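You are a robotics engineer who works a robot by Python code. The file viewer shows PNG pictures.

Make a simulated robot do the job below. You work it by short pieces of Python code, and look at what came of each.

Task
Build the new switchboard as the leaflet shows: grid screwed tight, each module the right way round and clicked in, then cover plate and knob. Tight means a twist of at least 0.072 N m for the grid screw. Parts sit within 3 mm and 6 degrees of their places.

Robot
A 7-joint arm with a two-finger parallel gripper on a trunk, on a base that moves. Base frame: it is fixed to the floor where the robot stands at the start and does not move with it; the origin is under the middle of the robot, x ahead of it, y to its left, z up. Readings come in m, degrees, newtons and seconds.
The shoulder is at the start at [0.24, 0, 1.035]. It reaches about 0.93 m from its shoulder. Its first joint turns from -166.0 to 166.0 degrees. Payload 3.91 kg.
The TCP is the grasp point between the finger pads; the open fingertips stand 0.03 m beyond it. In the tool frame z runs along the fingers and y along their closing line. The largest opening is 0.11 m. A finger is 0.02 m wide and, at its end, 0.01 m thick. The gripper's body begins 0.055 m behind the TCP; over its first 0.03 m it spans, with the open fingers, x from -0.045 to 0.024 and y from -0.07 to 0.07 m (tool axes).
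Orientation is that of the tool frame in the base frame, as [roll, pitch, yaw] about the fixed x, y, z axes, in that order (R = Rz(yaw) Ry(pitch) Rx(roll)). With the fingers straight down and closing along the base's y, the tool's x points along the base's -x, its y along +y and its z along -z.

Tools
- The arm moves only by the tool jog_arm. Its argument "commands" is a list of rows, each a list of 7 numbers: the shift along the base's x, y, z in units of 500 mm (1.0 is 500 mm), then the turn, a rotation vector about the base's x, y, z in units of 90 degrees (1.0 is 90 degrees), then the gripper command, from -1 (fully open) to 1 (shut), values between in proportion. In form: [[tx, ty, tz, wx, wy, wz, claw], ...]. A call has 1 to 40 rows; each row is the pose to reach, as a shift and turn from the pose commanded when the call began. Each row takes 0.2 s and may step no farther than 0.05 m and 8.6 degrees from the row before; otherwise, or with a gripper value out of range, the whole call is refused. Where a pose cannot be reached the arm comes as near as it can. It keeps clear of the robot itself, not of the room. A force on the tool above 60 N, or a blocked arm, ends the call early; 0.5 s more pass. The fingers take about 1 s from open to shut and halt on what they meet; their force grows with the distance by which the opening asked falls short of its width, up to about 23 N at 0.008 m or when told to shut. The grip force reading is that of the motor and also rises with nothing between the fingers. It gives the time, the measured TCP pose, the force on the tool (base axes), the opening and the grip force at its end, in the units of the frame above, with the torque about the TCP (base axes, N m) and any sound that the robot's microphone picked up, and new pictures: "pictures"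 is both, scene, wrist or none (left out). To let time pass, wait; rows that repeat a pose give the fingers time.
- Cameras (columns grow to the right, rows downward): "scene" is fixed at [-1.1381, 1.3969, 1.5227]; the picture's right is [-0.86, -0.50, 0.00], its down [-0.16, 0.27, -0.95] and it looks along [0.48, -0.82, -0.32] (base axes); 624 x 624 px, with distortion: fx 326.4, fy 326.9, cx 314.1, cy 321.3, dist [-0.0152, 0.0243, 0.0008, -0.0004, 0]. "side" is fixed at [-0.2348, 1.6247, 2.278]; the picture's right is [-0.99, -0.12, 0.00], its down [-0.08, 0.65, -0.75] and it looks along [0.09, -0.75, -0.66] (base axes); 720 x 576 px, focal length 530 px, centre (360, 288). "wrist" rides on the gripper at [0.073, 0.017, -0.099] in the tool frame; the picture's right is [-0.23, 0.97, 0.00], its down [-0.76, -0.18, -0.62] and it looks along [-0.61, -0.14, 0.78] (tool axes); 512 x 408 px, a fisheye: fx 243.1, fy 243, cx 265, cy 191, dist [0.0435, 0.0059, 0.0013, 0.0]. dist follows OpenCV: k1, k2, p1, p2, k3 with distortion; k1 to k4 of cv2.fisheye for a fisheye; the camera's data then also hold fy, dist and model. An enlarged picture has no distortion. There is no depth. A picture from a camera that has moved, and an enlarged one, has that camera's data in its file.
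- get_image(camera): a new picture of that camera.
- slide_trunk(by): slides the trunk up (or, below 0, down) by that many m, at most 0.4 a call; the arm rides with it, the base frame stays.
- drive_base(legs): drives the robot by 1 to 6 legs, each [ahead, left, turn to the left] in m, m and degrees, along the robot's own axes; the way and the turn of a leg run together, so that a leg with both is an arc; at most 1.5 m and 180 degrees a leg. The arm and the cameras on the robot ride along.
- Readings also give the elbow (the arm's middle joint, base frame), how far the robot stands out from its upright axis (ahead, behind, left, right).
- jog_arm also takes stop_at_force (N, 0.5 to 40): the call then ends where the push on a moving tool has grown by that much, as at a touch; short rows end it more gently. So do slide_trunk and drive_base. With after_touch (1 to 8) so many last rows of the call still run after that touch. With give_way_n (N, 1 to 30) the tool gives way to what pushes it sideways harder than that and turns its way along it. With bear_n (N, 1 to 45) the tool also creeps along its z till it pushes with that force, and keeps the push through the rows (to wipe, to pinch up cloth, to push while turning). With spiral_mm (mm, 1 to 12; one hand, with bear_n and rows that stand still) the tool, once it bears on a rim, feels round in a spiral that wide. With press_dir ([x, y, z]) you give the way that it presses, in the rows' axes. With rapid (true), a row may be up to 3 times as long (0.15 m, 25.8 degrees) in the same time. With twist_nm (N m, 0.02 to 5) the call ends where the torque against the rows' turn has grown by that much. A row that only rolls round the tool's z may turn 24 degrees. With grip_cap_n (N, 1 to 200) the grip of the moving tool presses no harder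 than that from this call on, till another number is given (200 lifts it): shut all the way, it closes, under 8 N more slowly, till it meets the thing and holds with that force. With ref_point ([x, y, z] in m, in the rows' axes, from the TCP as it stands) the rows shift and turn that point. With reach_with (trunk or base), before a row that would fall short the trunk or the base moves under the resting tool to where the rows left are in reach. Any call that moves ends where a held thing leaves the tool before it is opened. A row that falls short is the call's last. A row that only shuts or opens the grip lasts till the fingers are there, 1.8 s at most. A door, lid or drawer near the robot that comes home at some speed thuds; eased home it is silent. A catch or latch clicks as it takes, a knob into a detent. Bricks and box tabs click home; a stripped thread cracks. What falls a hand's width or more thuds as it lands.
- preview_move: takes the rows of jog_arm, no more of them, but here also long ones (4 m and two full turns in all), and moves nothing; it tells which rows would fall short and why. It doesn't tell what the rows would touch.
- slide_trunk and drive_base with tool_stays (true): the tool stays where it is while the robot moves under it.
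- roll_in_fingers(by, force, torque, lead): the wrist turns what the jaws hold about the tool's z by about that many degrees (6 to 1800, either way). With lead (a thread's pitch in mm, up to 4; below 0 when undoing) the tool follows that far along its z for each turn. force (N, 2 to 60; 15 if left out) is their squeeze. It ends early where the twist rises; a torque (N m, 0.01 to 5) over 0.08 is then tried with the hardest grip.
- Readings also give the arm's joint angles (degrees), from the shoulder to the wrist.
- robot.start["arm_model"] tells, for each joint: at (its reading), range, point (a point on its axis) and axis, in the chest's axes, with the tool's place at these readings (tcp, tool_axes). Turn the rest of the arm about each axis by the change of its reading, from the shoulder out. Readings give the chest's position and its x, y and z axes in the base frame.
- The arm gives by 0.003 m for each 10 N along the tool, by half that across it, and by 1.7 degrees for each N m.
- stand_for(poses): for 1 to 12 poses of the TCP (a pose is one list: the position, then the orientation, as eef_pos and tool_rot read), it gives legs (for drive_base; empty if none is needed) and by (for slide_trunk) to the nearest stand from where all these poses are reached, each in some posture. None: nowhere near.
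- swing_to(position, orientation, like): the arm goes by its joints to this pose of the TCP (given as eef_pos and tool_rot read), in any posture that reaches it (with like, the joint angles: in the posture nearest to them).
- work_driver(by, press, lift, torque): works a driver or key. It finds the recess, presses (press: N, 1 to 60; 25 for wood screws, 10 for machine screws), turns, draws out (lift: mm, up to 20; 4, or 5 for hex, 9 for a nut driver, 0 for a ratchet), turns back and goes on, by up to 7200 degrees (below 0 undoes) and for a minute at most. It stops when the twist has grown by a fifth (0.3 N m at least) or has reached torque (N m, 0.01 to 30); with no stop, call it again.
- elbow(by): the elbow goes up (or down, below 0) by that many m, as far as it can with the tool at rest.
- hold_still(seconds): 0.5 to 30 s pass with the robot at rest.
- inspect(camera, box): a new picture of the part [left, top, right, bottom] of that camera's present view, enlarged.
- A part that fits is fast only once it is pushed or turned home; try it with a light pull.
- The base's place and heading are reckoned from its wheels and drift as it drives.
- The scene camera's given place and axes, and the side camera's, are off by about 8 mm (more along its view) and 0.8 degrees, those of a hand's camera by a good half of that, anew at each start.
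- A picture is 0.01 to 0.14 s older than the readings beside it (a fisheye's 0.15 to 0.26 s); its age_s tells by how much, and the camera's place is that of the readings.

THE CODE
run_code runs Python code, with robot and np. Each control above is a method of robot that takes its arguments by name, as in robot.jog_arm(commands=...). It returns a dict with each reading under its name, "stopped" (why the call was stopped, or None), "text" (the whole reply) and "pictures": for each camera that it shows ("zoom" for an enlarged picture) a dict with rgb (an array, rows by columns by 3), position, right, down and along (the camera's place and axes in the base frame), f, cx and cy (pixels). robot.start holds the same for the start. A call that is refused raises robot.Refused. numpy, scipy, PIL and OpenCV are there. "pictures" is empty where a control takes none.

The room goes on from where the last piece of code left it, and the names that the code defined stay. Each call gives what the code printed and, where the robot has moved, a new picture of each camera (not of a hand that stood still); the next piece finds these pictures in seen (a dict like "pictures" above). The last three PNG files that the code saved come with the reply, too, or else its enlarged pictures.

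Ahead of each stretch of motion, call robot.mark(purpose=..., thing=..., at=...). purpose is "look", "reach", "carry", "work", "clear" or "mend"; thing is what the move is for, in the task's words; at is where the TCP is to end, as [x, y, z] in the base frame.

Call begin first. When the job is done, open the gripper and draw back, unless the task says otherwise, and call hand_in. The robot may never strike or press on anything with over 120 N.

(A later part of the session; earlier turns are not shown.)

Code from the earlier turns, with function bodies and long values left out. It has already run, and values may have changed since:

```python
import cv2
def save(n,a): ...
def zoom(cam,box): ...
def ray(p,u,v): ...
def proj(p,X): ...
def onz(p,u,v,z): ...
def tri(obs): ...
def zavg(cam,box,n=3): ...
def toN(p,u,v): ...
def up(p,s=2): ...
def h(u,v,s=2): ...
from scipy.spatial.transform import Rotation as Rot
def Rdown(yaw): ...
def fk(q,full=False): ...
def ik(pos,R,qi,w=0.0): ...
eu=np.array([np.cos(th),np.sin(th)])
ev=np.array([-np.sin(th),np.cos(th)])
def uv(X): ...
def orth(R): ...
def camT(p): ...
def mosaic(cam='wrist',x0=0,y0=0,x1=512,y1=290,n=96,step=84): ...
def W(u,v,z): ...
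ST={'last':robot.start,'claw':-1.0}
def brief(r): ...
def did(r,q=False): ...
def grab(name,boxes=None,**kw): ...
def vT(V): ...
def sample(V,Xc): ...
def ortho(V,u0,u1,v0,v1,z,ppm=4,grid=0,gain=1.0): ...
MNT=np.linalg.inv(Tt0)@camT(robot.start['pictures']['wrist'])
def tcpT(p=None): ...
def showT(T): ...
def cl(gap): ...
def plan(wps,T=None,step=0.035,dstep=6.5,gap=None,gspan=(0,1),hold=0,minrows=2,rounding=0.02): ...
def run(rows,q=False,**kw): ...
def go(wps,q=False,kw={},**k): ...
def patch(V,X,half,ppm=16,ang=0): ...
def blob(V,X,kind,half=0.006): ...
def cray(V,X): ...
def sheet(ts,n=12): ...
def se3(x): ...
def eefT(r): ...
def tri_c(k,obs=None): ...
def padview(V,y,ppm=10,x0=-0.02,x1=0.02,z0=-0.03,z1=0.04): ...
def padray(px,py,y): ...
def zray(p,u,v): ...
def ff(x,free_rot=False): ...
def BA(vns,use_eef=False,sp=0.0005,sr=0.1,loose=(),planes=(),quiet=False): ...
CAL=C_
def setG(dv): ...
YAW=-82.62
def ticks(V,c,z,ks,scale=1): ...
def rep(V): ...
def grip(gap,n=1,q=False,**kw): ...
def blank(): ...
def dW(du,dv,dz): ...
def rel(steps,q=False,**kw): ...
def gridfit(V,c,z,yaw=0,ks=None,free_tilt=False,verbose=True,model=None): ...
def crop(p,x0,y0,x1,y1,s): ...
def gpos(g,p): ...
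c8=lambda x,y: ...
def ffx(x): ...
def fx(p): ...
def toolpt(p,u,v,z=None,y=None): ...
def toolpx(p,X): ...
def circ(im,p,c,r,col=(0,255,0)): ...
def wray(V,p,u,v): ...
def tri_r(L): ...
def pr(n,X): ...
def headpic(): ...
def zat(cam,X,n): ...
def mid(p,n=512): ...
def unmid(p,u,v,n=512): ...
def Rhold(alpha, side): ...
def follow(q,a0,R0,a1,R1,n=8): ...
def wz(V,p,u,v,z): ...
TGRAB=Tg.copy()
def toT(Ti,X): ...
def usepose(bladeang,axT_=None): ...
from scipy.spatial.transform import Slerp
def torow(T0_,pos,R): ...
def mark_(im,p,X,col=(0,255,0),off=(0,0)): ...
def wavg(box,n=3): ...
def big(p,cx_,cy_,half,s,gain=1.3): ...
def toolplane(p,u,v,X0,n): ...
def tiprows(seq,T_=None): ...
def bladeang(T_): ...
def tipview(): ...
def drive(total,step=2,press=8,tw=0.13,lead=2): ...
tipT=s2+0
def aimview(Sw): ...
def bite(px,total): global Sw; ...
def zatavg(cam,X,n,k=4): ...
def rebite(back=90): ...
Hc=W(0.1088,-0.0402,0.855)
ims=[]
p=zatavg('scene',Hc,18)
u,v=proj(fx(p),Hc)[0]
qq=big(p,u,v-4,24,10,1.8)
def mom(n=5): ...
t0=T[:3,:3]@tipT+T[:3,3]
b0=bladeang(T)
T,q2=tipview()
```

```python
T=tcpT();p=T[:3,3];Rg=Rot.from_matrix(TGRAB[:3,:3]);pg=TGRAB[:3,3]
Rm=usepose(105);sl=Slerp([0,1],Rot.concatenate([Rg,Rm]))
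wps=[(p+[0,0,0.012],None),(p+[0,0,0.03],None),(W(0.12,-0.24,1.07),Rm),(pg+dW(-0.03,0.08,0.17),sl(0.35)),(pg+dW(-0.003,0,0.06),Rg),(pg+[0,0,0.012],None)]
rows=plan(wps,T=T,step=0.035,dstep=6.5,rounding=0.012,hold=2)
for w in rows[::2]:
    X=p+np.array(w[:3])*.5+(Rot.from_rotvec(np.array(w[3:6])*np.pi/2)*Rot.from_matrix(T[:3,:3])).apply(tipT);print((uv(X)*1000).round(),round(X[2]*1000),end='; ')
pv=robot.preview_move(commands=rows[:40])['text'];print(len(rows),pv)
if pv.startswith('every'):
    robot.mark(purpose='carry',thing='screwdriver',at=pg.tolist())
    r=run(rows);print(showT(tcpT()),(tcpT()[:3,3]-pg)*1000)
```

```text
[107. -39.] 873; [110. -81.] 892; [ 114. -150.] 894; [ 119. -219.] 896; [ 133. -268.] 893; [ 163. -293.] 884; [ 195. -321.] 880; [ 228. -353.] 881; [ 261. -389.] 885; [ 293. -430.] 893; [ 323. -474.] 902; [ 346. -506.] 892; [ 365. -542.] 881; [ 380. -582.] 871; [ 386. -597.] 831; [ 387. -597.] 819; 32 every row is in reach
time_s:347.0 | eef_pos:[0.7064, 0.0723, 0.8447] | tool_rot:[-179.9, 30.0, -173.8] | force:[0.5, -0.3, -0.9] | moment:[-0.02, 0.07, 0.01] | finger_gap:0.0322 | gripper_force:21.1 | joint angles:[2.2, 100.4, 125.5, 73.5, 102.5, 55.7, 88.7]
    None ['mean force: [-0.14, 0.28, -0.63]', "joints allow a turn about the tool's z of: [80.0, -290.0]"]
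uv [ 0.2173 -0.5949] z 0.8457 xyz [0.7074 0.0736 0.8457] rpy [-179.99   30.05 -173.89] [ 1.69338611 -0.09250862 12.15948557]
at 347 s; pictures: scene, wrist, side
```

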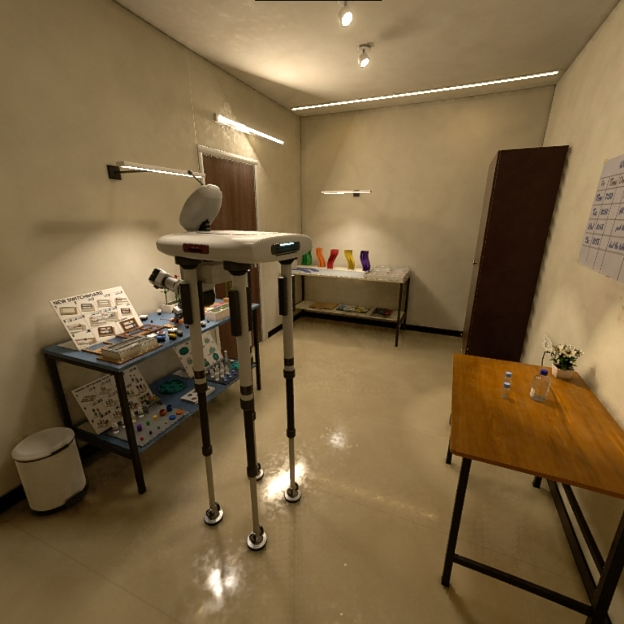

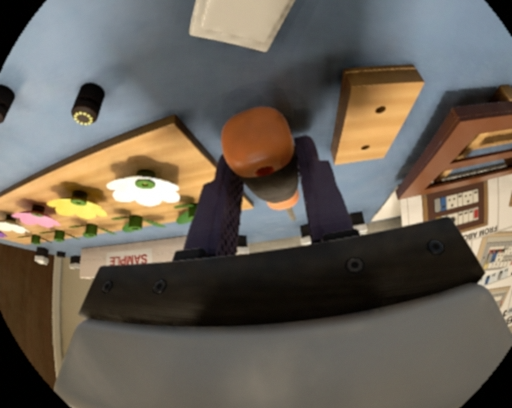

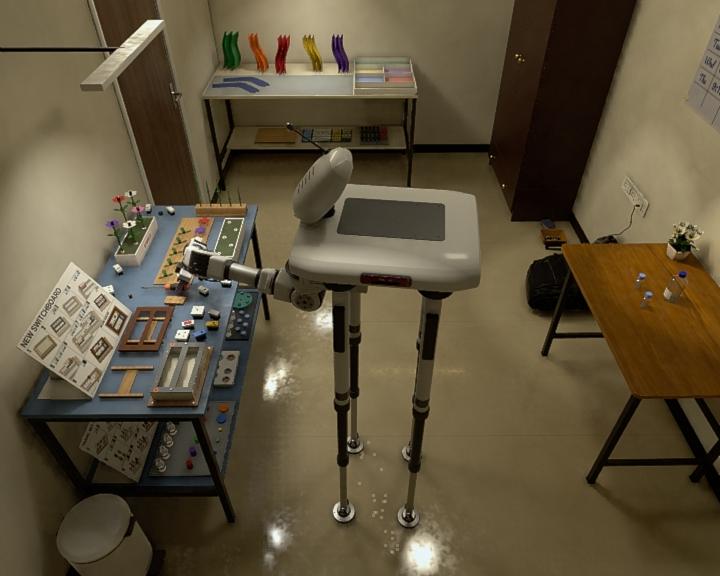

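```python
r=rel([(-0.0005,0.0005,-0.003),(-0.001,0.001,-0.006)]+[(-0.001,0.001,-0.006-0.0015*i) for i in range(1,8)],stop_at_force=3)
robot.mark(purpose='clear',thing='screwdriver',at=(pg+[0,0,0.06]).tolist())
grip(0.046,n=2,q=True)
p=tcpT()[:3,3];RED=W(0.1415,-0.378,0.832)
robot.mark(purpose='reach',thing='red indicator module',at=(RED+[0,0,0.023]).tolist())
Rr=Rdown(YAW+18.4);sl=Slerp([0,1],Rot.concatenate([Rg,Rr]))
r=go([(p+dW(-0.006,0,0.05),None),(W(0.17,-0.49,0.925),sl(0.55)),(RED+[0,0,0.06],Rr)],gap=0.06,gspan=(0.3,0.8),hold=2,dstep=7.5,rounding=0.02)
MB=[[170,50,280,160],[260,40,370,150],[180,130,290,240],[260,120,370,230]]
V=grab('m',boxes=MB)
def oview(V,X,ang,half=0.036,ppm=10,gain=1.0):
    im,XX=patch(V,X,half,ppm,ang);im=np.clip(im*gain,0,255).astype(np.uint8).copy();n=im.shape[0]//2
    for k in range(-int(half*100),int(half*100)+1):
        q_=n-int(k*10*ppm);cv2.line(im,(0,q_),(8,q_),(0,255,0),1);cv2.putText(im,str(k*10),(10,q_+4),0,.4,(0,255,0),1);cv2.line(im,(q_,0),(q_,8),(0,255,0),1);cv2.putText(im,str(k*10),(q_-10,20),0,.4,(0,255,0),1)
    return im
save('a.png',oview(V,RED,18.4-0.12,gain=0.9))
```

```text
time_s:349.3 | eef_pos:[0.7055, 0.0726, 0.8337] | tool_rot:[-179.9, 30.0, -173.7] | force:[0.1, 0.8, 0.7] | moment:[0.02, 0.05, -0.01] | finger_gap:0.0322 | gripper_force:21.3 | joint angles:[2.3, 99.4, 126.1, 73.2, 103.4, 55.1, 87.9]
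    stopped in row 9: the force on the tool changed by as much as was asked; the commanded pose now lies on the row's line, as far along as the tool got ["joints allow a turn about the tool's z of: [80.0, -290.0]", "stopped in row 9: the force on the tool changed by as much as was asked; the commanded pose now lies on the row's line, as far along as the tool got"]
   cam-TCP uv [ 0.2166 -0.5927] z 0.8339 xyz [0.7064 0.0758 0.8339] rpy [-179.95   30.24 -173.79]
time_s:354.5 | eef_pos:[0.6041, 0.2773, 0.8909] | tool_rot:[-180.0, 0.0, -63.9] | force:[-0.1, 0.4, -0.3] | moment:[0.0, 0.05, -0.03] | finger_gap:0.0593 | gripper_force:0.0 | joint angles:[-31.1, 109.7, 116.0, 97.6, 71.8, 63.0, 6.6]
    None ['mean force: [0.21, 0.14, -0.35]', "joints allow a turn about the tool's z of: [160.0, -190.0]"]
   cam-TCP uv [ 0.1393 -0.3797] z 0.8908 xyz [0.6019 0.2768 0.8908] rpy [-1.7992e+02 -7.0000e-02 -6.3990e+01]  miss mm [-1.99 -2.   -1.17]
at 355 s; pictures: scene, wrist, side, a.png
```

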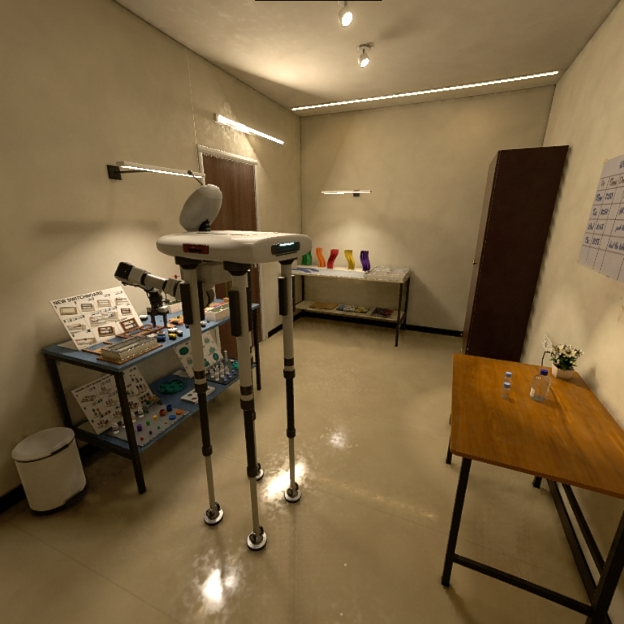

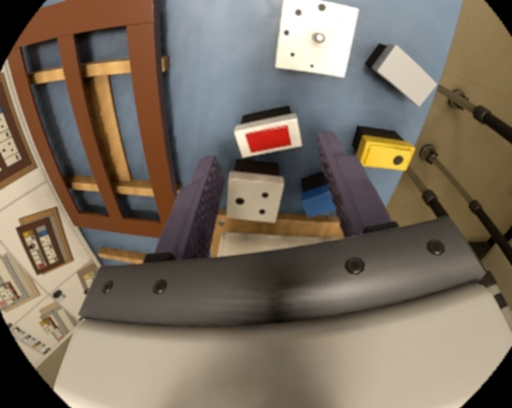

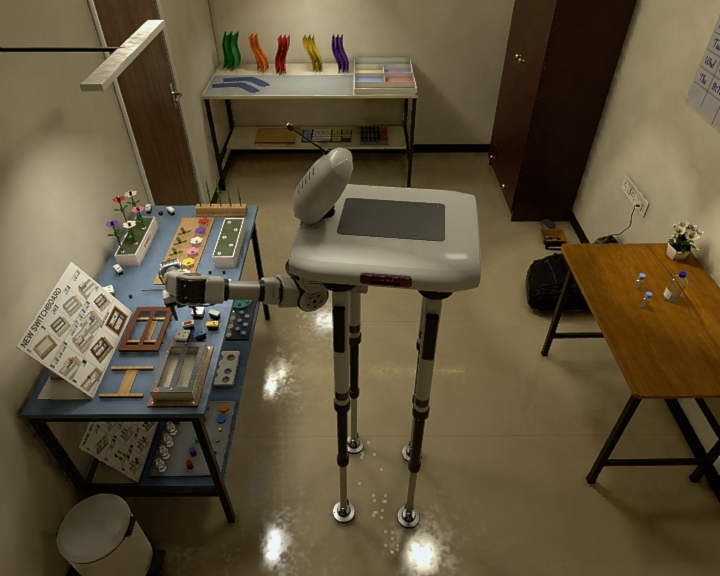

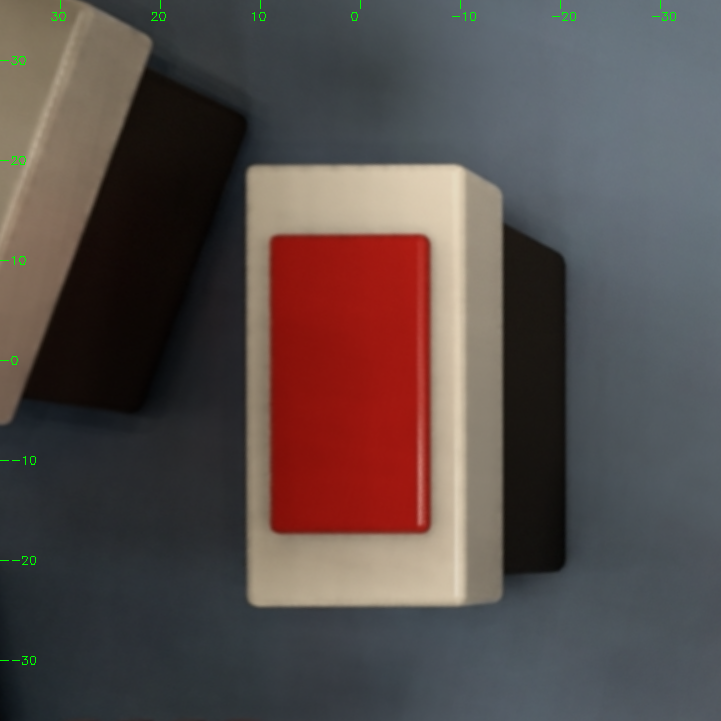

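```python
def offs(X,ang,a_,b_):
    c_,s_=np.cos(np.radians(ang)),np.sin(np.radians(ang));return X+dW(c_*a_-s_*b_,s_*a_+c_*b_,0)
G=np.array([0.1088,-0.1435,0.8550,-0.25])
def slot(row,i0,w=1,g=None):
    g=G if g is None else g
    return gpos(g,[0.0305*row,0.09-0.0225*(i0+w/2),0])
def pick(X,ang,ztcp=0.854,flip=0):
    """come down on the cap and shut"""
    R=Rdown(7.5+ang-90+flip);p=tcpT()[:3,3];e=np.r_[X[:2],ztcp]
    r=go([(np.r_[e[:2],ztcp+0.018],R),(e,None)],step=0.012,rounding=0.008,q=True)
    r=grip(0.03,q=True);print('gap',r['finger_gap'],r['gripper_force'],r['force'],showT(tcpT()));return r
def carry(Xs,zt=0.935,zh=0.926,R=None,via=[]):
    p=tcpT()[:3,3];R=Rdown(7.5+G[3]-90) if R is None else R
    return go([(np.r_[p[:2],0.90],None)]+via+[(np.r_[p[:2]+(Xs[:2]-p[:2])*(0.15 if not via else 0.9),zt],None if not via else R),(np.r_[Xs[:2],zt],R),(np.r_[Xs[:2],zh],None)],hold=2,step=0.033,dstep=7.5,rounding=0.02)
def tview(V,z,ppm=12,xr=0.034,yr=0.034,gain=1.0):
    """tool-frame top view; left=-x (tool), up=-y"""
    xs=np.arange(-xr,xr+1e-9,0.001/ppm);ys=np.arange(-yr,yr+1e-9,0.001/ppm);XX,YY=np.meshgrid(xs,ys)
    Tm=MNT@CAL;im=sample(V,(np.stack([XX,YY,np.full_like(XX,z)],-1)-Tm[:3,3])@Tm[:3,:3]);return im,xs,ys
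HB=[[190,70,275,155],[250,60,335,145],[195,130,280,215],[255,120,340,205]]
GB=[[90,0,200,110],[150,0,260,110],[100,90,210,200],[240,0,350,100],[330,0,440,110],[330,90,440,200],[400,40,500,150]]
X=offs(RED,18.28,-0.00255,0.0004)
pick(X,18.28)
robot.mark(purpose='carry',thing='red indicator module',at=(slot(1,0)+[0,0,0.0325]).tolist())
carry(slot(1,0))
V=grab('h',boxes=HB+GB)
g=gridfit(V,G[:2],G[2],G[3])
im,xs,ys=tview(V,0.0225);save('a.png',np.clip(im,0,255))
```

```text
gap 0.0436 23.2 [-0.7, 0.5, -0.3] uv [ 0.1388 -0.3783] z 0.8533 xyz [0.6013 0.2782 0.8533] rpy [ 1.7999e+02  9.0000e-02 -6.4630e+01]
time_s:360.3 | eef_pos:[0.5622, 0.5899, 0.9291] | tool_rot:[179.8, 0.1, -82.3] | force:[-0.1, -0.3, 0.0] | moment:[-0.01, -0.02, 0.02] | finger_gap:0.0436 | gripper_force:23.0 | joint angles:[-70.7, 106.4, 106.0, 99.6, 75.7, 72.3, 58.1]
    None ['mean force: [-0.05, -0.13, -0.53]', "joints allow a turn about the tool's z of: [110.0, -240.0]"]
   cam-TCP uv [ 0.1395 -0.0643] z 0.9269 xyz [0.561  0.5896 0.9269] rpy [ 1.798e+02  7.000e-02 -8.234e+01]  miss mm [-0.2   0.59  0.92]
grid [ 107.95 -141.3   855.56] yaw -0.256 tilt  n 10 rms 0.29
at 360 s; pictures: scene, wrist, side, a.png
```

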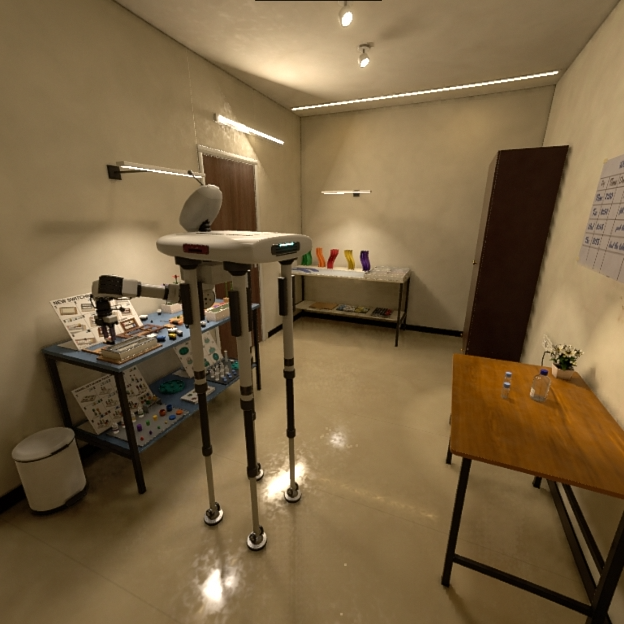

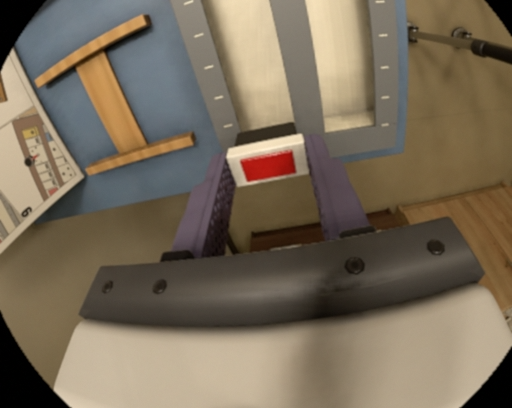

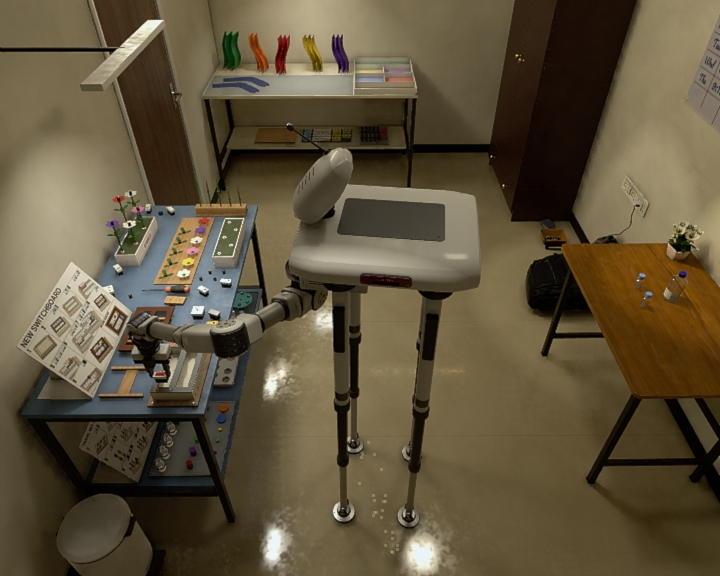

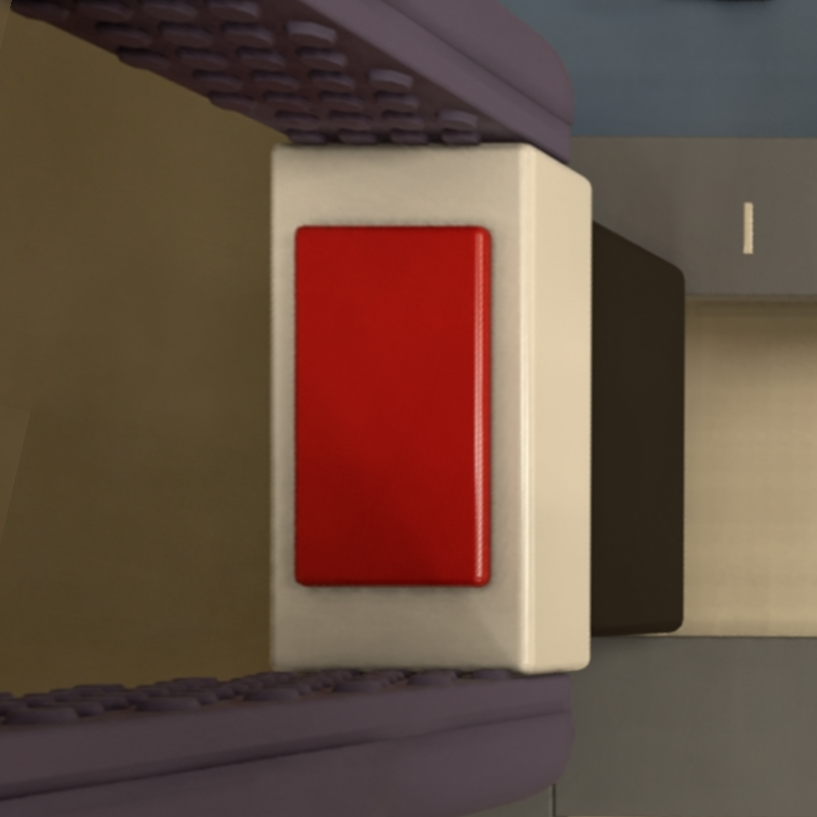

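```python
LC,TH,HB_=0.0442,0.010,0.033
def edge1(im,xs,ys,axis,c,half,span):
    """strongest edge near c along axis (0:x,1:y), over span of the other axis; returns place, slope, strength"""
    g_=cv2.GaussianBlur(np.log(im+12),(0,0),1.2);res=[]
    parts=np.linspace(span[0],span[1],3)
    for a_,b_ in zip(parts[:-1],parts[1:]):
        if axis==0: prof=g_[(ys>=a_)&(ys<=b_)].mean(0);t_=xs
        else: prof=g_[:,(xs>=a_)&(xs<=b_)].mean(1);t_=ys
        d=np.linalg.norm(np.gradient(prof,axis=0),axis=1);idx=np.where(np.abs(t_-c)<half)[0];i=idx[np.argmax(d[idx])]
        w=d[i-2:i+3]**2;res.append(((t_[i-2:i+3]*w).sum()/w.sum(),d[i]))
    return (res[0][0]+res[1][0])/2,(res[1][0]-res[0][0])/((span[1]-span[0])/2),min(res[0][1],res[1][1])
def inhand(V,w=1,z0=0.0225,x0=0.0,show=True,fuse='N'):
    Wd=0.0225*w-0.0005;cx_,cy_,cz=(MNT@CAL)[:3,3];h0=z0-cz
    im,xs,ys=tview(V,z0,xr=0.028+0.011*(w-1)+0.003,yr=0.027)
    pj=lambda x,z:cx_+(x-cx_)*h0/(z-cz)
    N=edge1(im,xs,ys,0,pj(x0+Wd/2,z0+TH),0.0022,(-0.012,0.015));dx=N[0]-pj(x0+Wd/2,z0+TH)
    F=edge1(im,xs,ys,0,x0-Wd/2+dx,0.0009,(-0.018,0.018))
    Bb=edge1(im,xs,ys,0,pj(x0+Wd/2-0.00135,z0+HB_)+dx*0.8,0.0012,(-0.009,0.015))
    sp=(x0+dx-Wd/2+0.002,x0+dx+Wd/2-0.002)
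    Y0=edge1(im,xs,ys,1,-0.022,0.0012,sp);Y1=edge1(im,xs,ys,1,0.022,0.0012,sp)
    L=Y1[0]-Y0[0];k=LC/L;zt=cz+h0*k
    un=lambda x,z:cx_+(x-cx_)*(z-cz)/h0
    xF=un(F[0],zt)-0.00025+Wd/2;xN=un(N[0],zt+TH)+0.00025-Wd/2;xB=un(Bb[0],zt+HB_)+0.0002-(Wd/2-0.00135)
    yc=cy_+((Y0[0]+Y1[0])/2-cy_)*k
    print(f'in hand: ztop {zt*1000:.2f} xF {xF*1000:.2f} xN {xN*1000:.2f} xB {xB*1000:.2f} y {yc*1000:.2f} slopes deg F {np.degrees(F[1]):.2f} N {np.degrees(N[1]):.2f} strengths',np.round([F[2],N[2],Bb[2],Y0[2],Y1[2]],2))
    vis=np.clip(im,0,255).astype(np.uint8).copy()
    for e in (F,N,Bb): u=int(round((e[0]-xs[0])*12000));cv2.line(vis,(u,300),(u,350),(0,255,0),1)
    for e in (Y0,Y1): v=int(round((e[0]-ys[0])*12000));cv2.line(vis,(300,v),(350,v),(0,255,0),1)
    return dict(z=zt,xF=xF,xN=xN,xB=xB,y=yc,sl=N[1],vis=vis)
def err(V,g,m,row,i0,w=1):
    T=tcpT(V['full']);S=slot(row,i0,w,g)
    cap=T[:3,:3]@np.array([(m['xN']+m['xF'])/2,m['y'],m['z']+TH])+T[:3,3]
    bot=T[:3,:3]@np.array([m['xB'],m['y'],m['z']+HB_])+T[:3,3]
    ang=np.degrees(np.arctan2(T[:2,1]@ev,T[:2,1]@eu));ang=(ang+90)%180-90+np.degrees(m['sl'])
    e=uv(S)-uv(cap);eb=uv(S)-uv(bot)
    print('to slot: cap',(e*1000).round(2),'bottom',(eb*1000).round(2),'cap underside above grid',round((cap[2]-S[2])*1000,2),'yaw err',round(g[3]-ang,2))
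    return e,eb,cap[2]-S[2],g[3]-ang
m=inhand(V);e,eb,dz,dy=err(V,g,m,1,0)
def stage2(e,eb,dz,dy,stop=0.013):
    e_=(e+eb)/2;D=dz-stop;d0=dz-0.023-0.003
    st=[(e_[0]*.6,e_[1]*.6,-max(d0*.35,0.001),dy*.6),(e_[0],e_[1],-max(d0*.8,0.002),dy),(e_[0],e_[1],-max(d0,0.003),dy)]
    z=max(d0,0.003)
    while z<D-1e-6: z=min(D,z+0.0035);st.append((e_[0],e_[1],-z,dy))
    return rel(st+[st[-1]]*2,stop_at_force=4)
r=stage2(e,eb,dz,dy)
V=grab('h',boxes=HB+GB);g=gridfit(V,g[:2],g[2],g[3]);m=inhand(V);e,eb,dz,dy=err(V,g,m,1,0)
save('a.png',m['vis'])
```

```text
in hand: ztop 24.49 xF -2.16 xN -1.36 xB -1.29 y -0.42 slopes deg F -0.04 N -0.18 strengths [0.19 0.6  0.37 0.22 0.15]
to slot: cap [-1.01 -0.22] bottom [-0.93  0.22] cap underside above grid 36.87 yaw err -0.24
time_s:362.3 | eef_pos:[0.5608, 0.5888, 0.9036] | tool_rot:[179.8, 0.2, -82.8] | force:[-0.7, 1.9, 2.3] | moment:[0.06, 0.03, 0.02] | finger_gap:0.0436 | gripper_force:22.8 | joint angles:[-70.1, 104.6, 108.0, 99.6, 77.9, 70.6, 57.9]
    None ['mean force: [-0.07, 1.28, 1.37]', "joints allow a turn about the tool's z of: [110.0, -240.0]"]
   cam-TCP uv [ 0.1389 -0.0652] z 0.9026 xyz [0.5606 0.5886 0.9026] rpy [179.75   0.22 -82.85]
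grid [ 108.04 -142.87  854.9 ] yaw -0.311 tilt  n 10 rms 0.3
in hand: ztop 24.44 xF -2.24 xN -1.39 xB -1.58 y -0.42 slopes deg F 0.04 N -0.25 strengths [0.22 0.6  0.41 0.22 0.14]
to slot: cap [-0.27 -1.03] bottom [-0.17 -0.88] cap underside above grid 13.27 yaw err 0.29
at 362 s; pictures: scene, wrist, side, a.png
```

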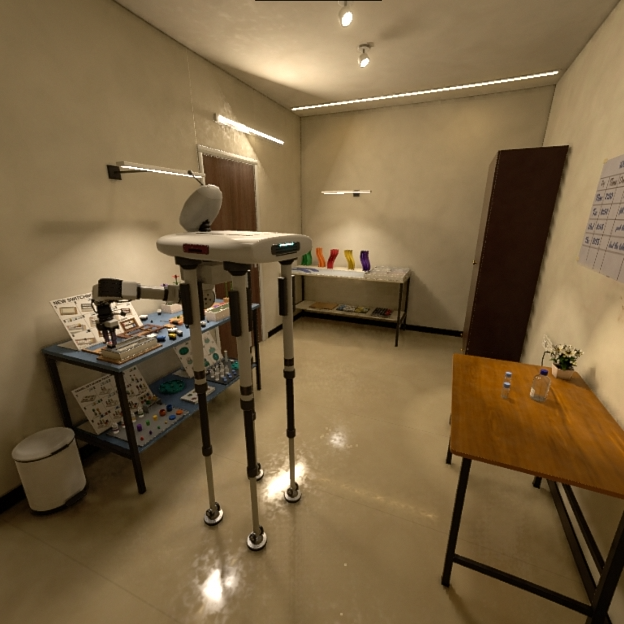

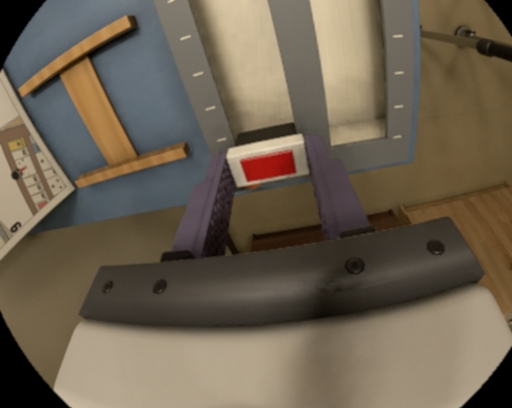

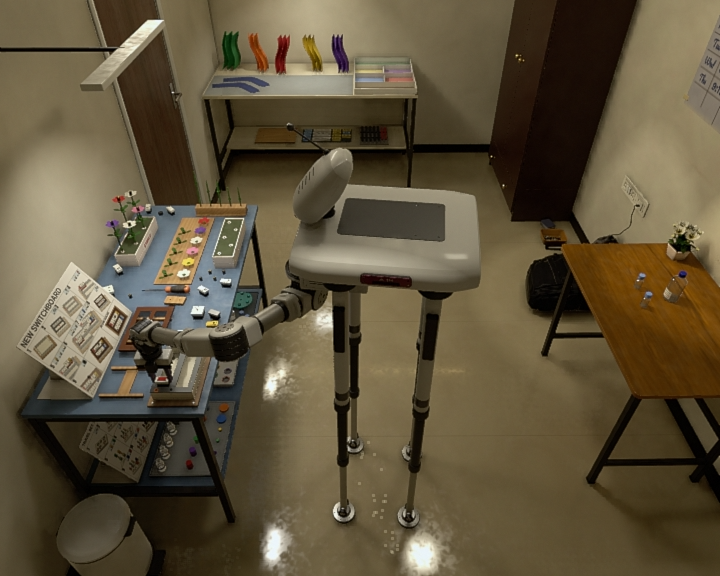

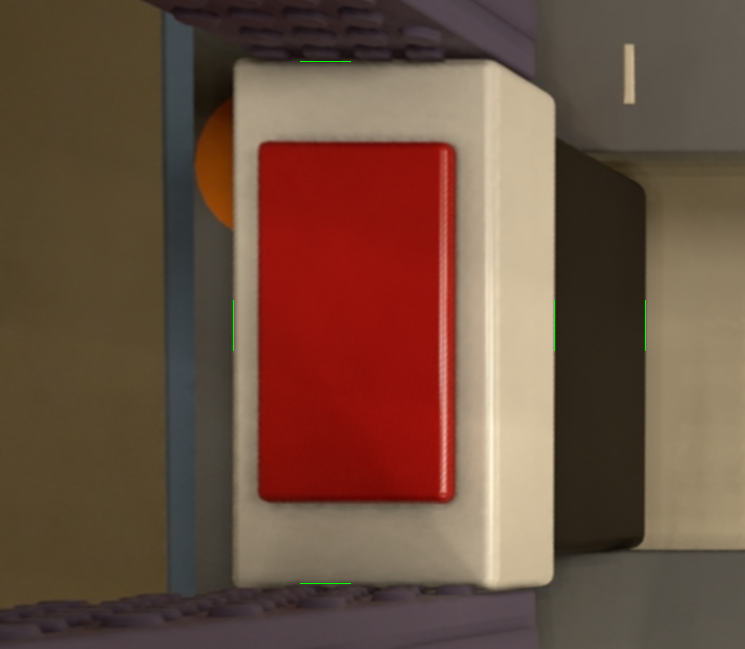

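```python
e_=(-0.0002,0.0004)
r=rel([(e_[0],e_[1],-0.002),(e_[0],e_[1],-0.005),(e_[0],e_[1],-0.008)]+[(e_[0],e_[1],-0.008-0.0012*i) for i in range(1,13)],stop_at_force=16)
print(r['text'][-300:])
V=grab('h',boxes=HB+GB);g=gridfit(V,g[:2],g[2],g[3]);m=inhand(V);e,eb,dz,dy=err(V,g,m,1,0)
c=zat('side',slot(1,0),24);b=zat('scene',slot(1,0),24)
save('a.png',np.hstack([m['vis'][68:580],mid(c),mid(b)]))
```

```text
time_s:365.6 | eef_pos:[0.5617, 0.5897, 0.8886] | tool_rot:[-179.9, 0.2, -82.9] | force:[1.5, 1.8, 14.3] | moment:[0.04, 0.01, -0.01] | finger_gap:0.0436 | gripper_force:23.0 | joint angles:[-69.7, 103.3, 109.3, 99.3, 79.4, 69.3, 57.5]
    None ["joints allow a turn about the tool's z of: [110.0, -240.0]", 'heard: snap']
   cam-TCP uv [ 0.1397 -0.0641] z 0.8866 xyz [0.5612 0.5898 0.8866] rpy [-1.799e+02  1.600e-01 -8.279e+01]
the tool's z of: [110.0, -240.0]
trunk travel left (down, up): [-0.659, 0.023]
robot x, y, heading: [-0.1494, 0.3782, 0.1]
stands out: [0.773, 0.34, 0.393, 0.34]
chest position: [-0.0126, 0.3818, 1.1429]
chest axes: [[1.0, 0.0031, 0.0011], [-0.0031, 1.0, 0.0002], [-0.0011, -0.0002, 1.0]]
heard: snap
grid [ 108.64 -141.95  854.11] yaw -0.276 tilt  n 11 rms 0.8
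in hand: ztop 24.74 xF -2.45 xN -1.54 xB -1.71 y -0.38 slopes deg F -0.02 N -0.26 strengths [0.25 0.6  0.39 0.18 0.12]
to slot: cap [-0.65 -1.31] bottom [-0.69 -1.09] cap underside above grid -2.22 yaw err 0.27
at 366 s; pictures: scene, wrist, side, a.png
```

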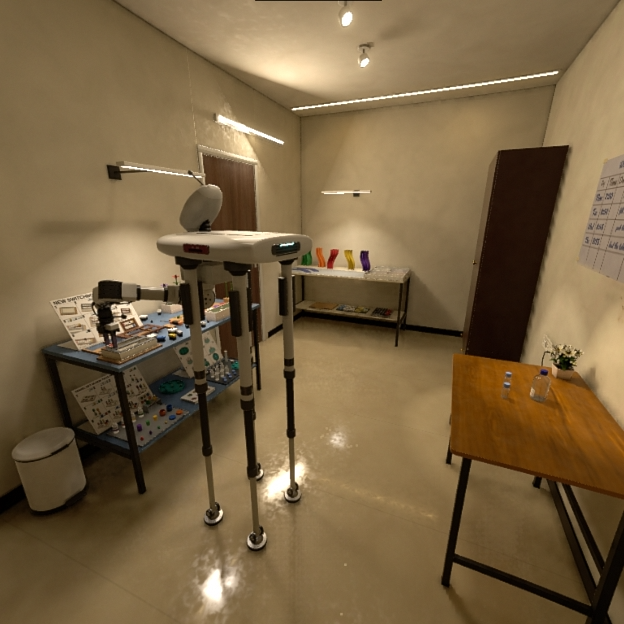

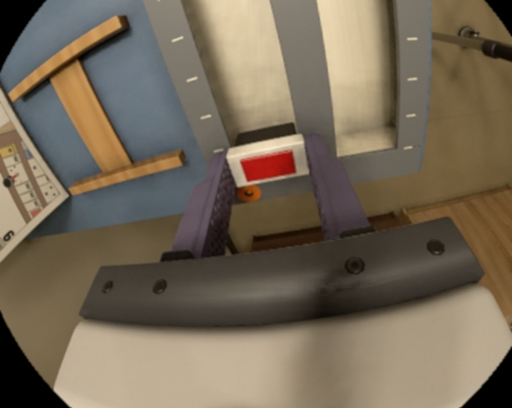

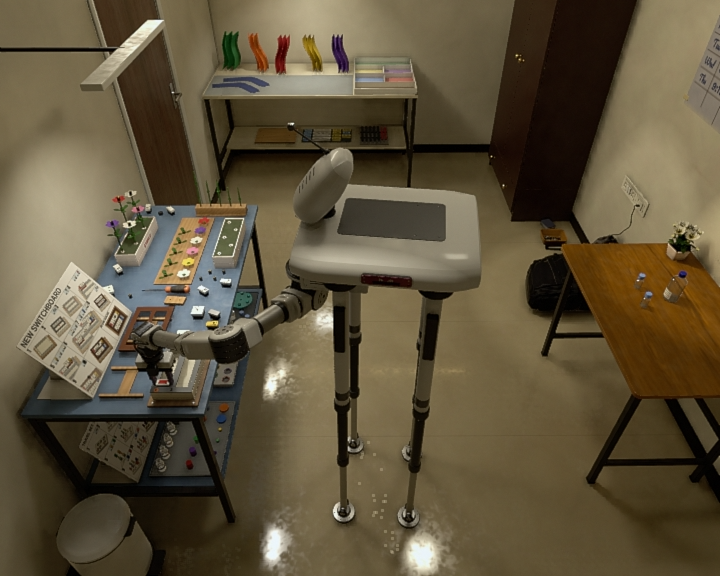

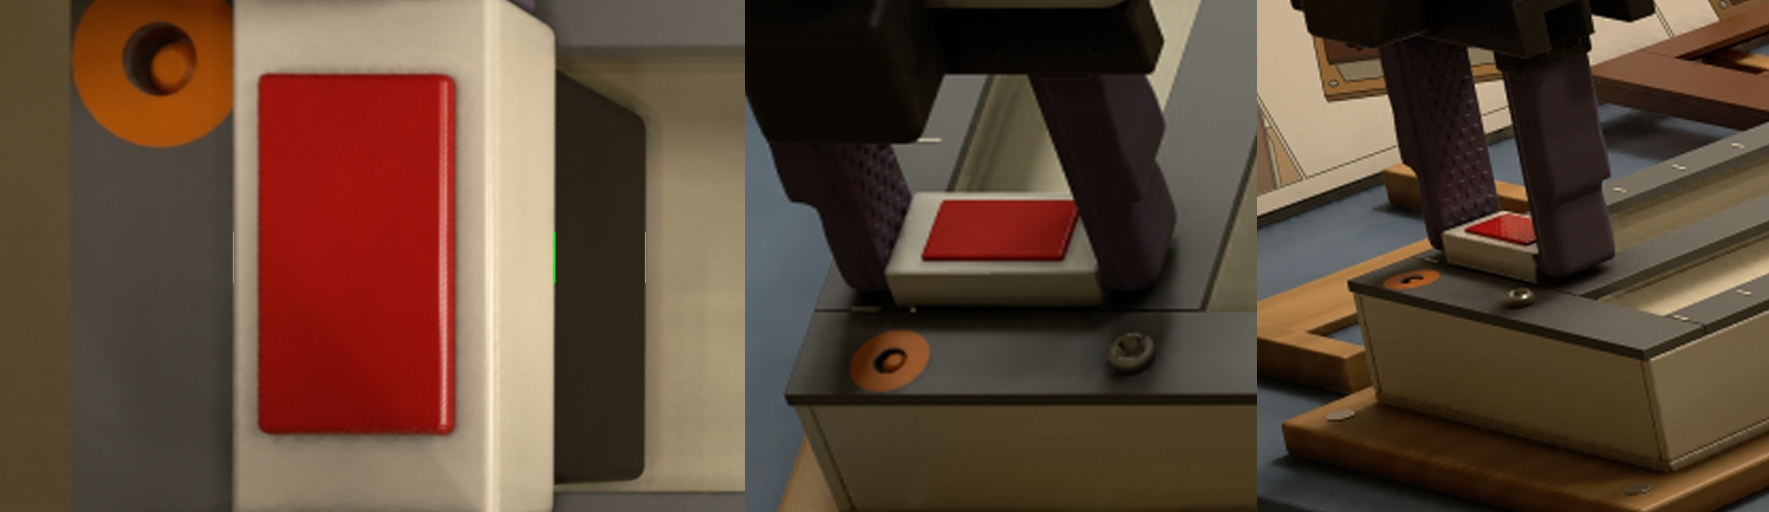

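```python
robot.mark(purpose='work',thing='red indicator module',at=(slot(1,0)+[0,0,0.033]).tolist())
r=rel([(0,0,0.003),(0,0,0.0058),(0,0,0.007),(0,0,0.007),(0,0,0.007)])
V=grab('h',boxes=HB+GB);g=gridfit(V,g[:2],g[2],g[3]);m=inhand(V);e,eb,dz,dy=err(V,g,m,1,0)
Ti=np.linalg.inv(tcpT(V['full']));print('slot in tool',toT(Ti,slot(1,0,1,g))*1000)
c=zat('side',slot(1,0),24);b=zat('scene',slot(1,0),24)
save('a.png',np.hstack([cv2.resize(c['rgb'][168:368,200:500],None,fx=2.5,fy=2.5,interpolation=cv2.INTER_CUBIC),cv2.resize(b['rgb'][220:420,150:450],None,fx=2.5,fy=2.5,interpolation=cv2.INTER_CUBIC)]))
```

```text
time_s:366.7 | eef_pos:[0.5618, 0.5898, 0.8886] | tool_rot:[179.9, 0.1, -82.7] | force:[0.4, 1.3, -0.1] | moment:[0.05, -0.07, 0.0] | finger_gap:0.0436 | gripper_force:22.5 | joint angles:[-69.8, 103.4, 109.2, 99.3, 79.2, 69.4, 57.7]
    None ['mean force: [1.01, 1.27, 0.75]', "joints allow a turn about the tool's z of: [110.0, -240.0]"]
   cam-TCP uv [ 0.1392 -0.0635] z 0.8872 xyz [0.5606 0.5903 0.8872] rpy [ 1.7996e+02  1.1000e-01 -8.2840e+01]
grid [ 107.98 -141.34  854.79] yaw -0.322 tilt  n 11 rms 0.69
in hand: ztop 24.67 xF -2.39 xN -1.50 xB -1.68 y -0.39 slopes deg F -0.02 N -0.26 strengths [0.25 0.6  0.39 0.18 0.12]
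to slot: cap [-0.68 -1.3 ] bottom [-0.66 -1.07] cap underside above grid -2.23 yaw err 0.27
slot in tool [-0.65281464  0.2902321  32.43089094]
at 367 s; pictures: scene, wrist, side, a.png
```

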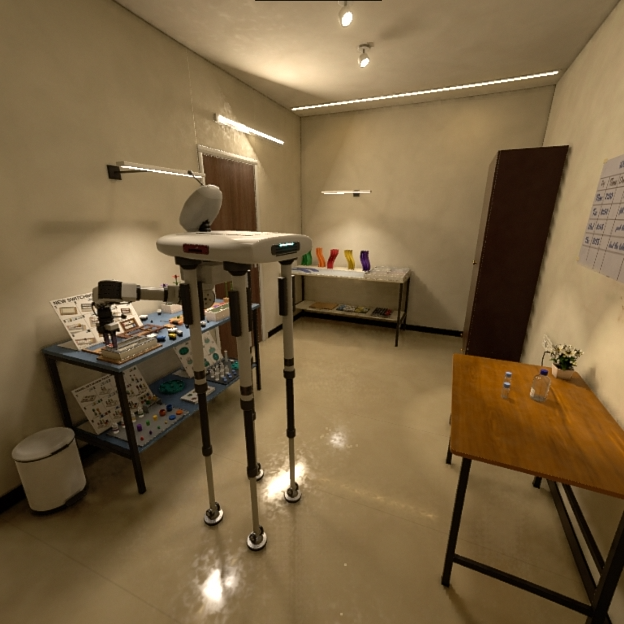

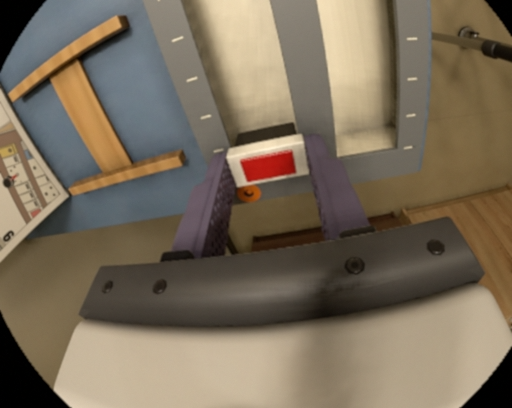

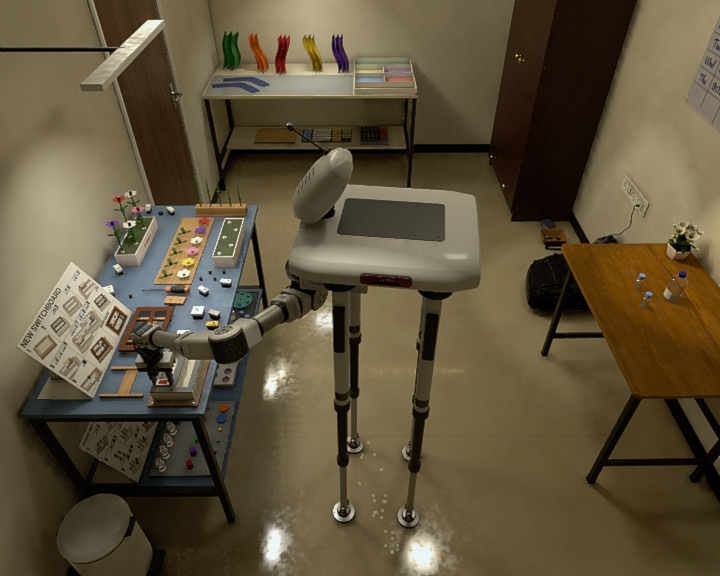

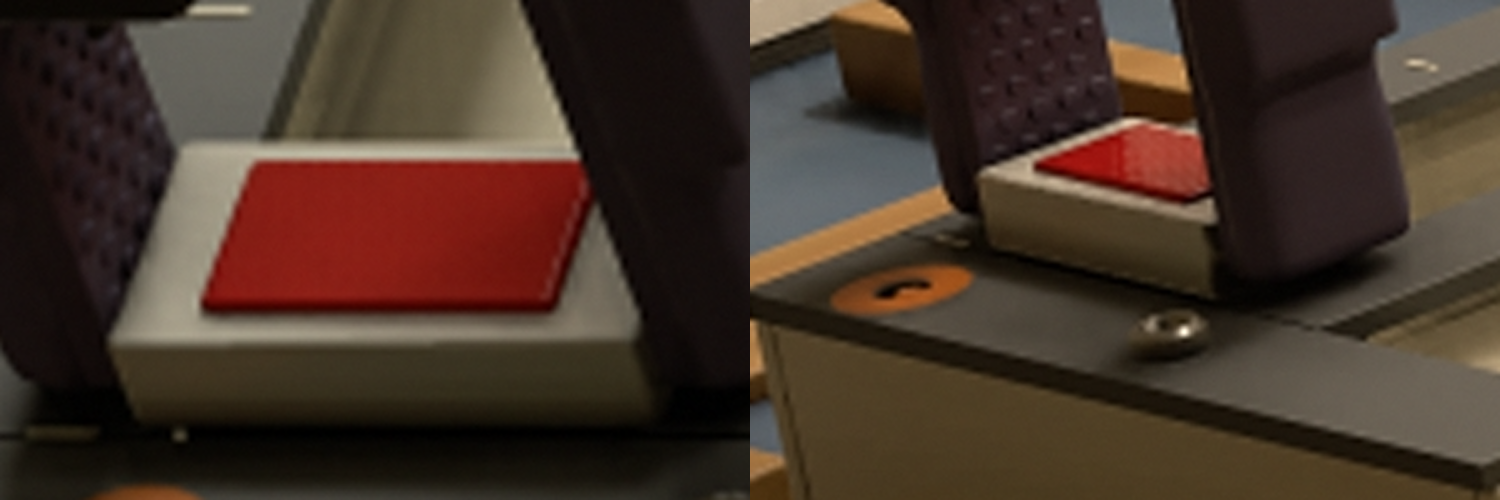

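```python
def slot(row,i0,w=1,g=None):
    g=G if g is None else g
    return gpos(g,[0.031*row,0.09-0.0225*(i0+w/2),0])
def rawedges(V,w=1,z0=0.022,x0=0.0):
    Wd=0.0225*w-0.0005;cx_,cy_,cz=(MNT@CAL)[:3,3];h0=z0-cz
    im,xs,ys=tview(V,z0,xr=0.031+0.011*(w-1),yr=0.027)
    pj=lambda x,z:cx_+(x-cx_)*h0/(z-cz)
    N=edge1(im,xs,ys,0,pj(x0+Wd/2,z0+TH),0.0024,(-0.012,0.015));dx=N[0]-pj(x0+Wd/2,z0+TH)
    F=edge1(im,xs,ys,0,x0-Wd/2+dx+0.0002,0.0009,(-0.018,0.018))
    Bb=edge1(im,xs,ys,0,pj(x0+Wd/2-0.00135,z0+HB_)+dx*0.8,0.0012,(-0.009,0.015))
    vis=np.clip(im,0,255).astype(np.uint8).copy()
    for e in (F,N,Bb): u=int(round((e[0]-xs[0])*12000));cv2.line(vis,(u,280),(u,370),(0,255,0),1)
    un=lambda x,z:cx_+(x-cx_)*(z-cz)/h0
    f=lambda z:np.array([un(F[0],z)+Wd/2,un(N[0],z+TH)-Wd/2,un(Bb[0],z+HB_)-Wd/2])
    return f,(F,N,Bb),vis
f,E_,vis=rawedges(V);CE=-0.00065-f(0.022);print(CE*1000);GAP0=0.03243-0.022-TH
def inhand(V,w=1,zp=0.0218,x0=0.0,sz=0.0008):
    f,(F,N,Bb),vis=rawedges(V,w,x0=x0)
    zs=np.arange(0.016,0.028,0.00002);c=[((lambda x:((x[0]-x[1])/0.00008)**2)(f(z)+CE)+((z-zp)/sz)**2) for z in zs];z=zs[int(np.argmin(c))];x=f(z)+CE
    print(f'in hand: ztop {z*1000:.2f} x F,N,B {(x*1000).round(2)} slope {np.degrees(N[1]):.2f} strengths',np.round([F[2],N[2],Bb[2]],2))
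    return dict(z=z+GAP0,xF=x[0],xN=x[1],xB=x[2],y=-0.0003,sl=N[1]+np.radians(0.26),vis=vis)
m=inhand(V);err(V,g,m,1,0)
G=g.copy()
r=rel([(0,0,0.001),(0,0,0.002),(0,0,0.0026),(0,0,0.0026),(0,0,0.0026)])
```

```text
[-0.40776379 -0.20233826  1.44644559]
in hand: ztop 21.96 x F,N,B [-0.62 -0.63 -0.63] slope -0.26 strengths [0.25 0.59 0.39]
to slot: cap [-0.09  0.03] bottom [-0.07 -0.02] cap underside above grid 0.04 yaw err 0.01
time_s:367.8 | eef_pos:[0.5619, 0.5899, 0.8886] | tool_rot:[179.9, 0.0, -82.8] | force:[0.4, 0.5, -5.2] | moment:[-0.02, -0.06, -0.03] | finger_gap:0.0436 | gripper_force:23.0 | joint angles:[-69.8, 103.4, 109.2, 99.3, 79.1, 69.4, 57.7]
    None ['mean force: [0.61, 0.8, -5.42]', "joints allow a turn about the tool's z of: [110.0, -240.0]"]
   cam-TCP uv [ 0.1393 -0.0634] z 0.8872 xyz [0.5607 0.5904 0.8872] rpy [ 1.7991e+02  8.0000e-02 -8.2860e+01]
at 368 s; pictures: scene, wrist, side
```

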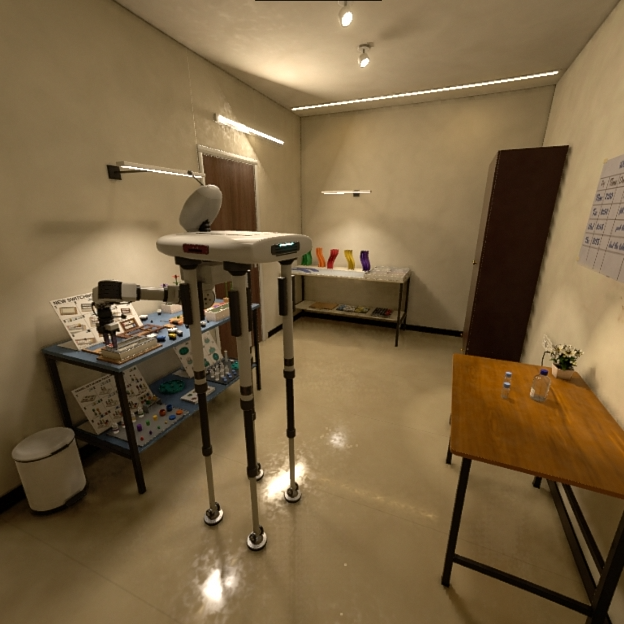

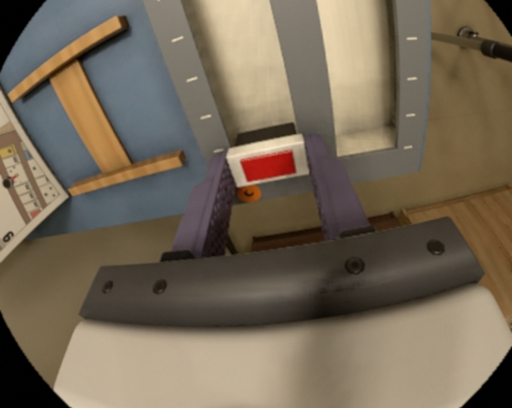

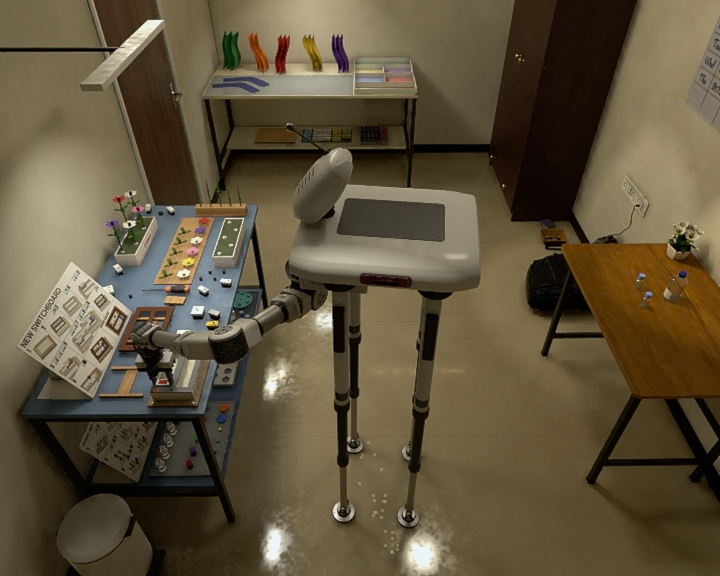

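```python
def release(name,gap=0.051):
    p=tcpT()[:3,3];robot.mark(purpose='clear',thing=name,at=(p+[0,0,0.035]).tolist());grip(gap,q=True)
def hover(name,X,ang,flip=0,zt=0.925,via=[],zh=0.892,boxes=None,half=0.036,gain=0.9):
    p=tcpT()[:3,3];robot.mark(purpose='reach',thing=name,at=[X[0],X[1],0.854]);R=Rdown(7.5+ang-90+flip)
    wps=[(np.r_[p[:2],max(p[2]+0.01,0.915)],None)]+via+[(np.r_[X[:2]+(p[:2]-X[:2])*0.12,zt],R),(np.r_[X[:2],zh],None)]
    r=go(wps,gap=0.06,gspan=(0.25,0.7),hold=2,step=0.04,dstep=7.5,rounding=0.025)
    V=grab('m',boxes=boxes or MB);save('a.png',oview(V,X,ang,half=half,gain=gain));return V
release('red indicator module')
SWB=W(0.1242,-0.5767,0.832);V=hover('switch module',SWB,-35.8)
```

```text
time_s:372.7 | eef_pos:[0.6128, 0.0786, 0.8952] | tool_rot:[-179.9, 0.2, -118.2] | force:[0.6, 0.0, -0.5] | moment:[0.02, 0.02, -0.03] | finger_gap:0.0604 | gripper_force:0.1 | joint angles:[-6.7, 97.1, 105.7, 77.1, 79.6, 76.5, 50.2]
    None ['mean force: [0.11, -0.21, -0.31]', "joints allow a turn about the tool's z of: [120.0, -230.0]"]
   cam-TCP uv [ 0.1243 -0.5771] z 0.8935 xyz [0.6129 0.0791 0.8935] rpy [-179.97    0.31 -118.16]  miss mm [ 0.18 -0.43  1.5 ]
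at 373 s; pictures: scene, wrist, side, a.png
```

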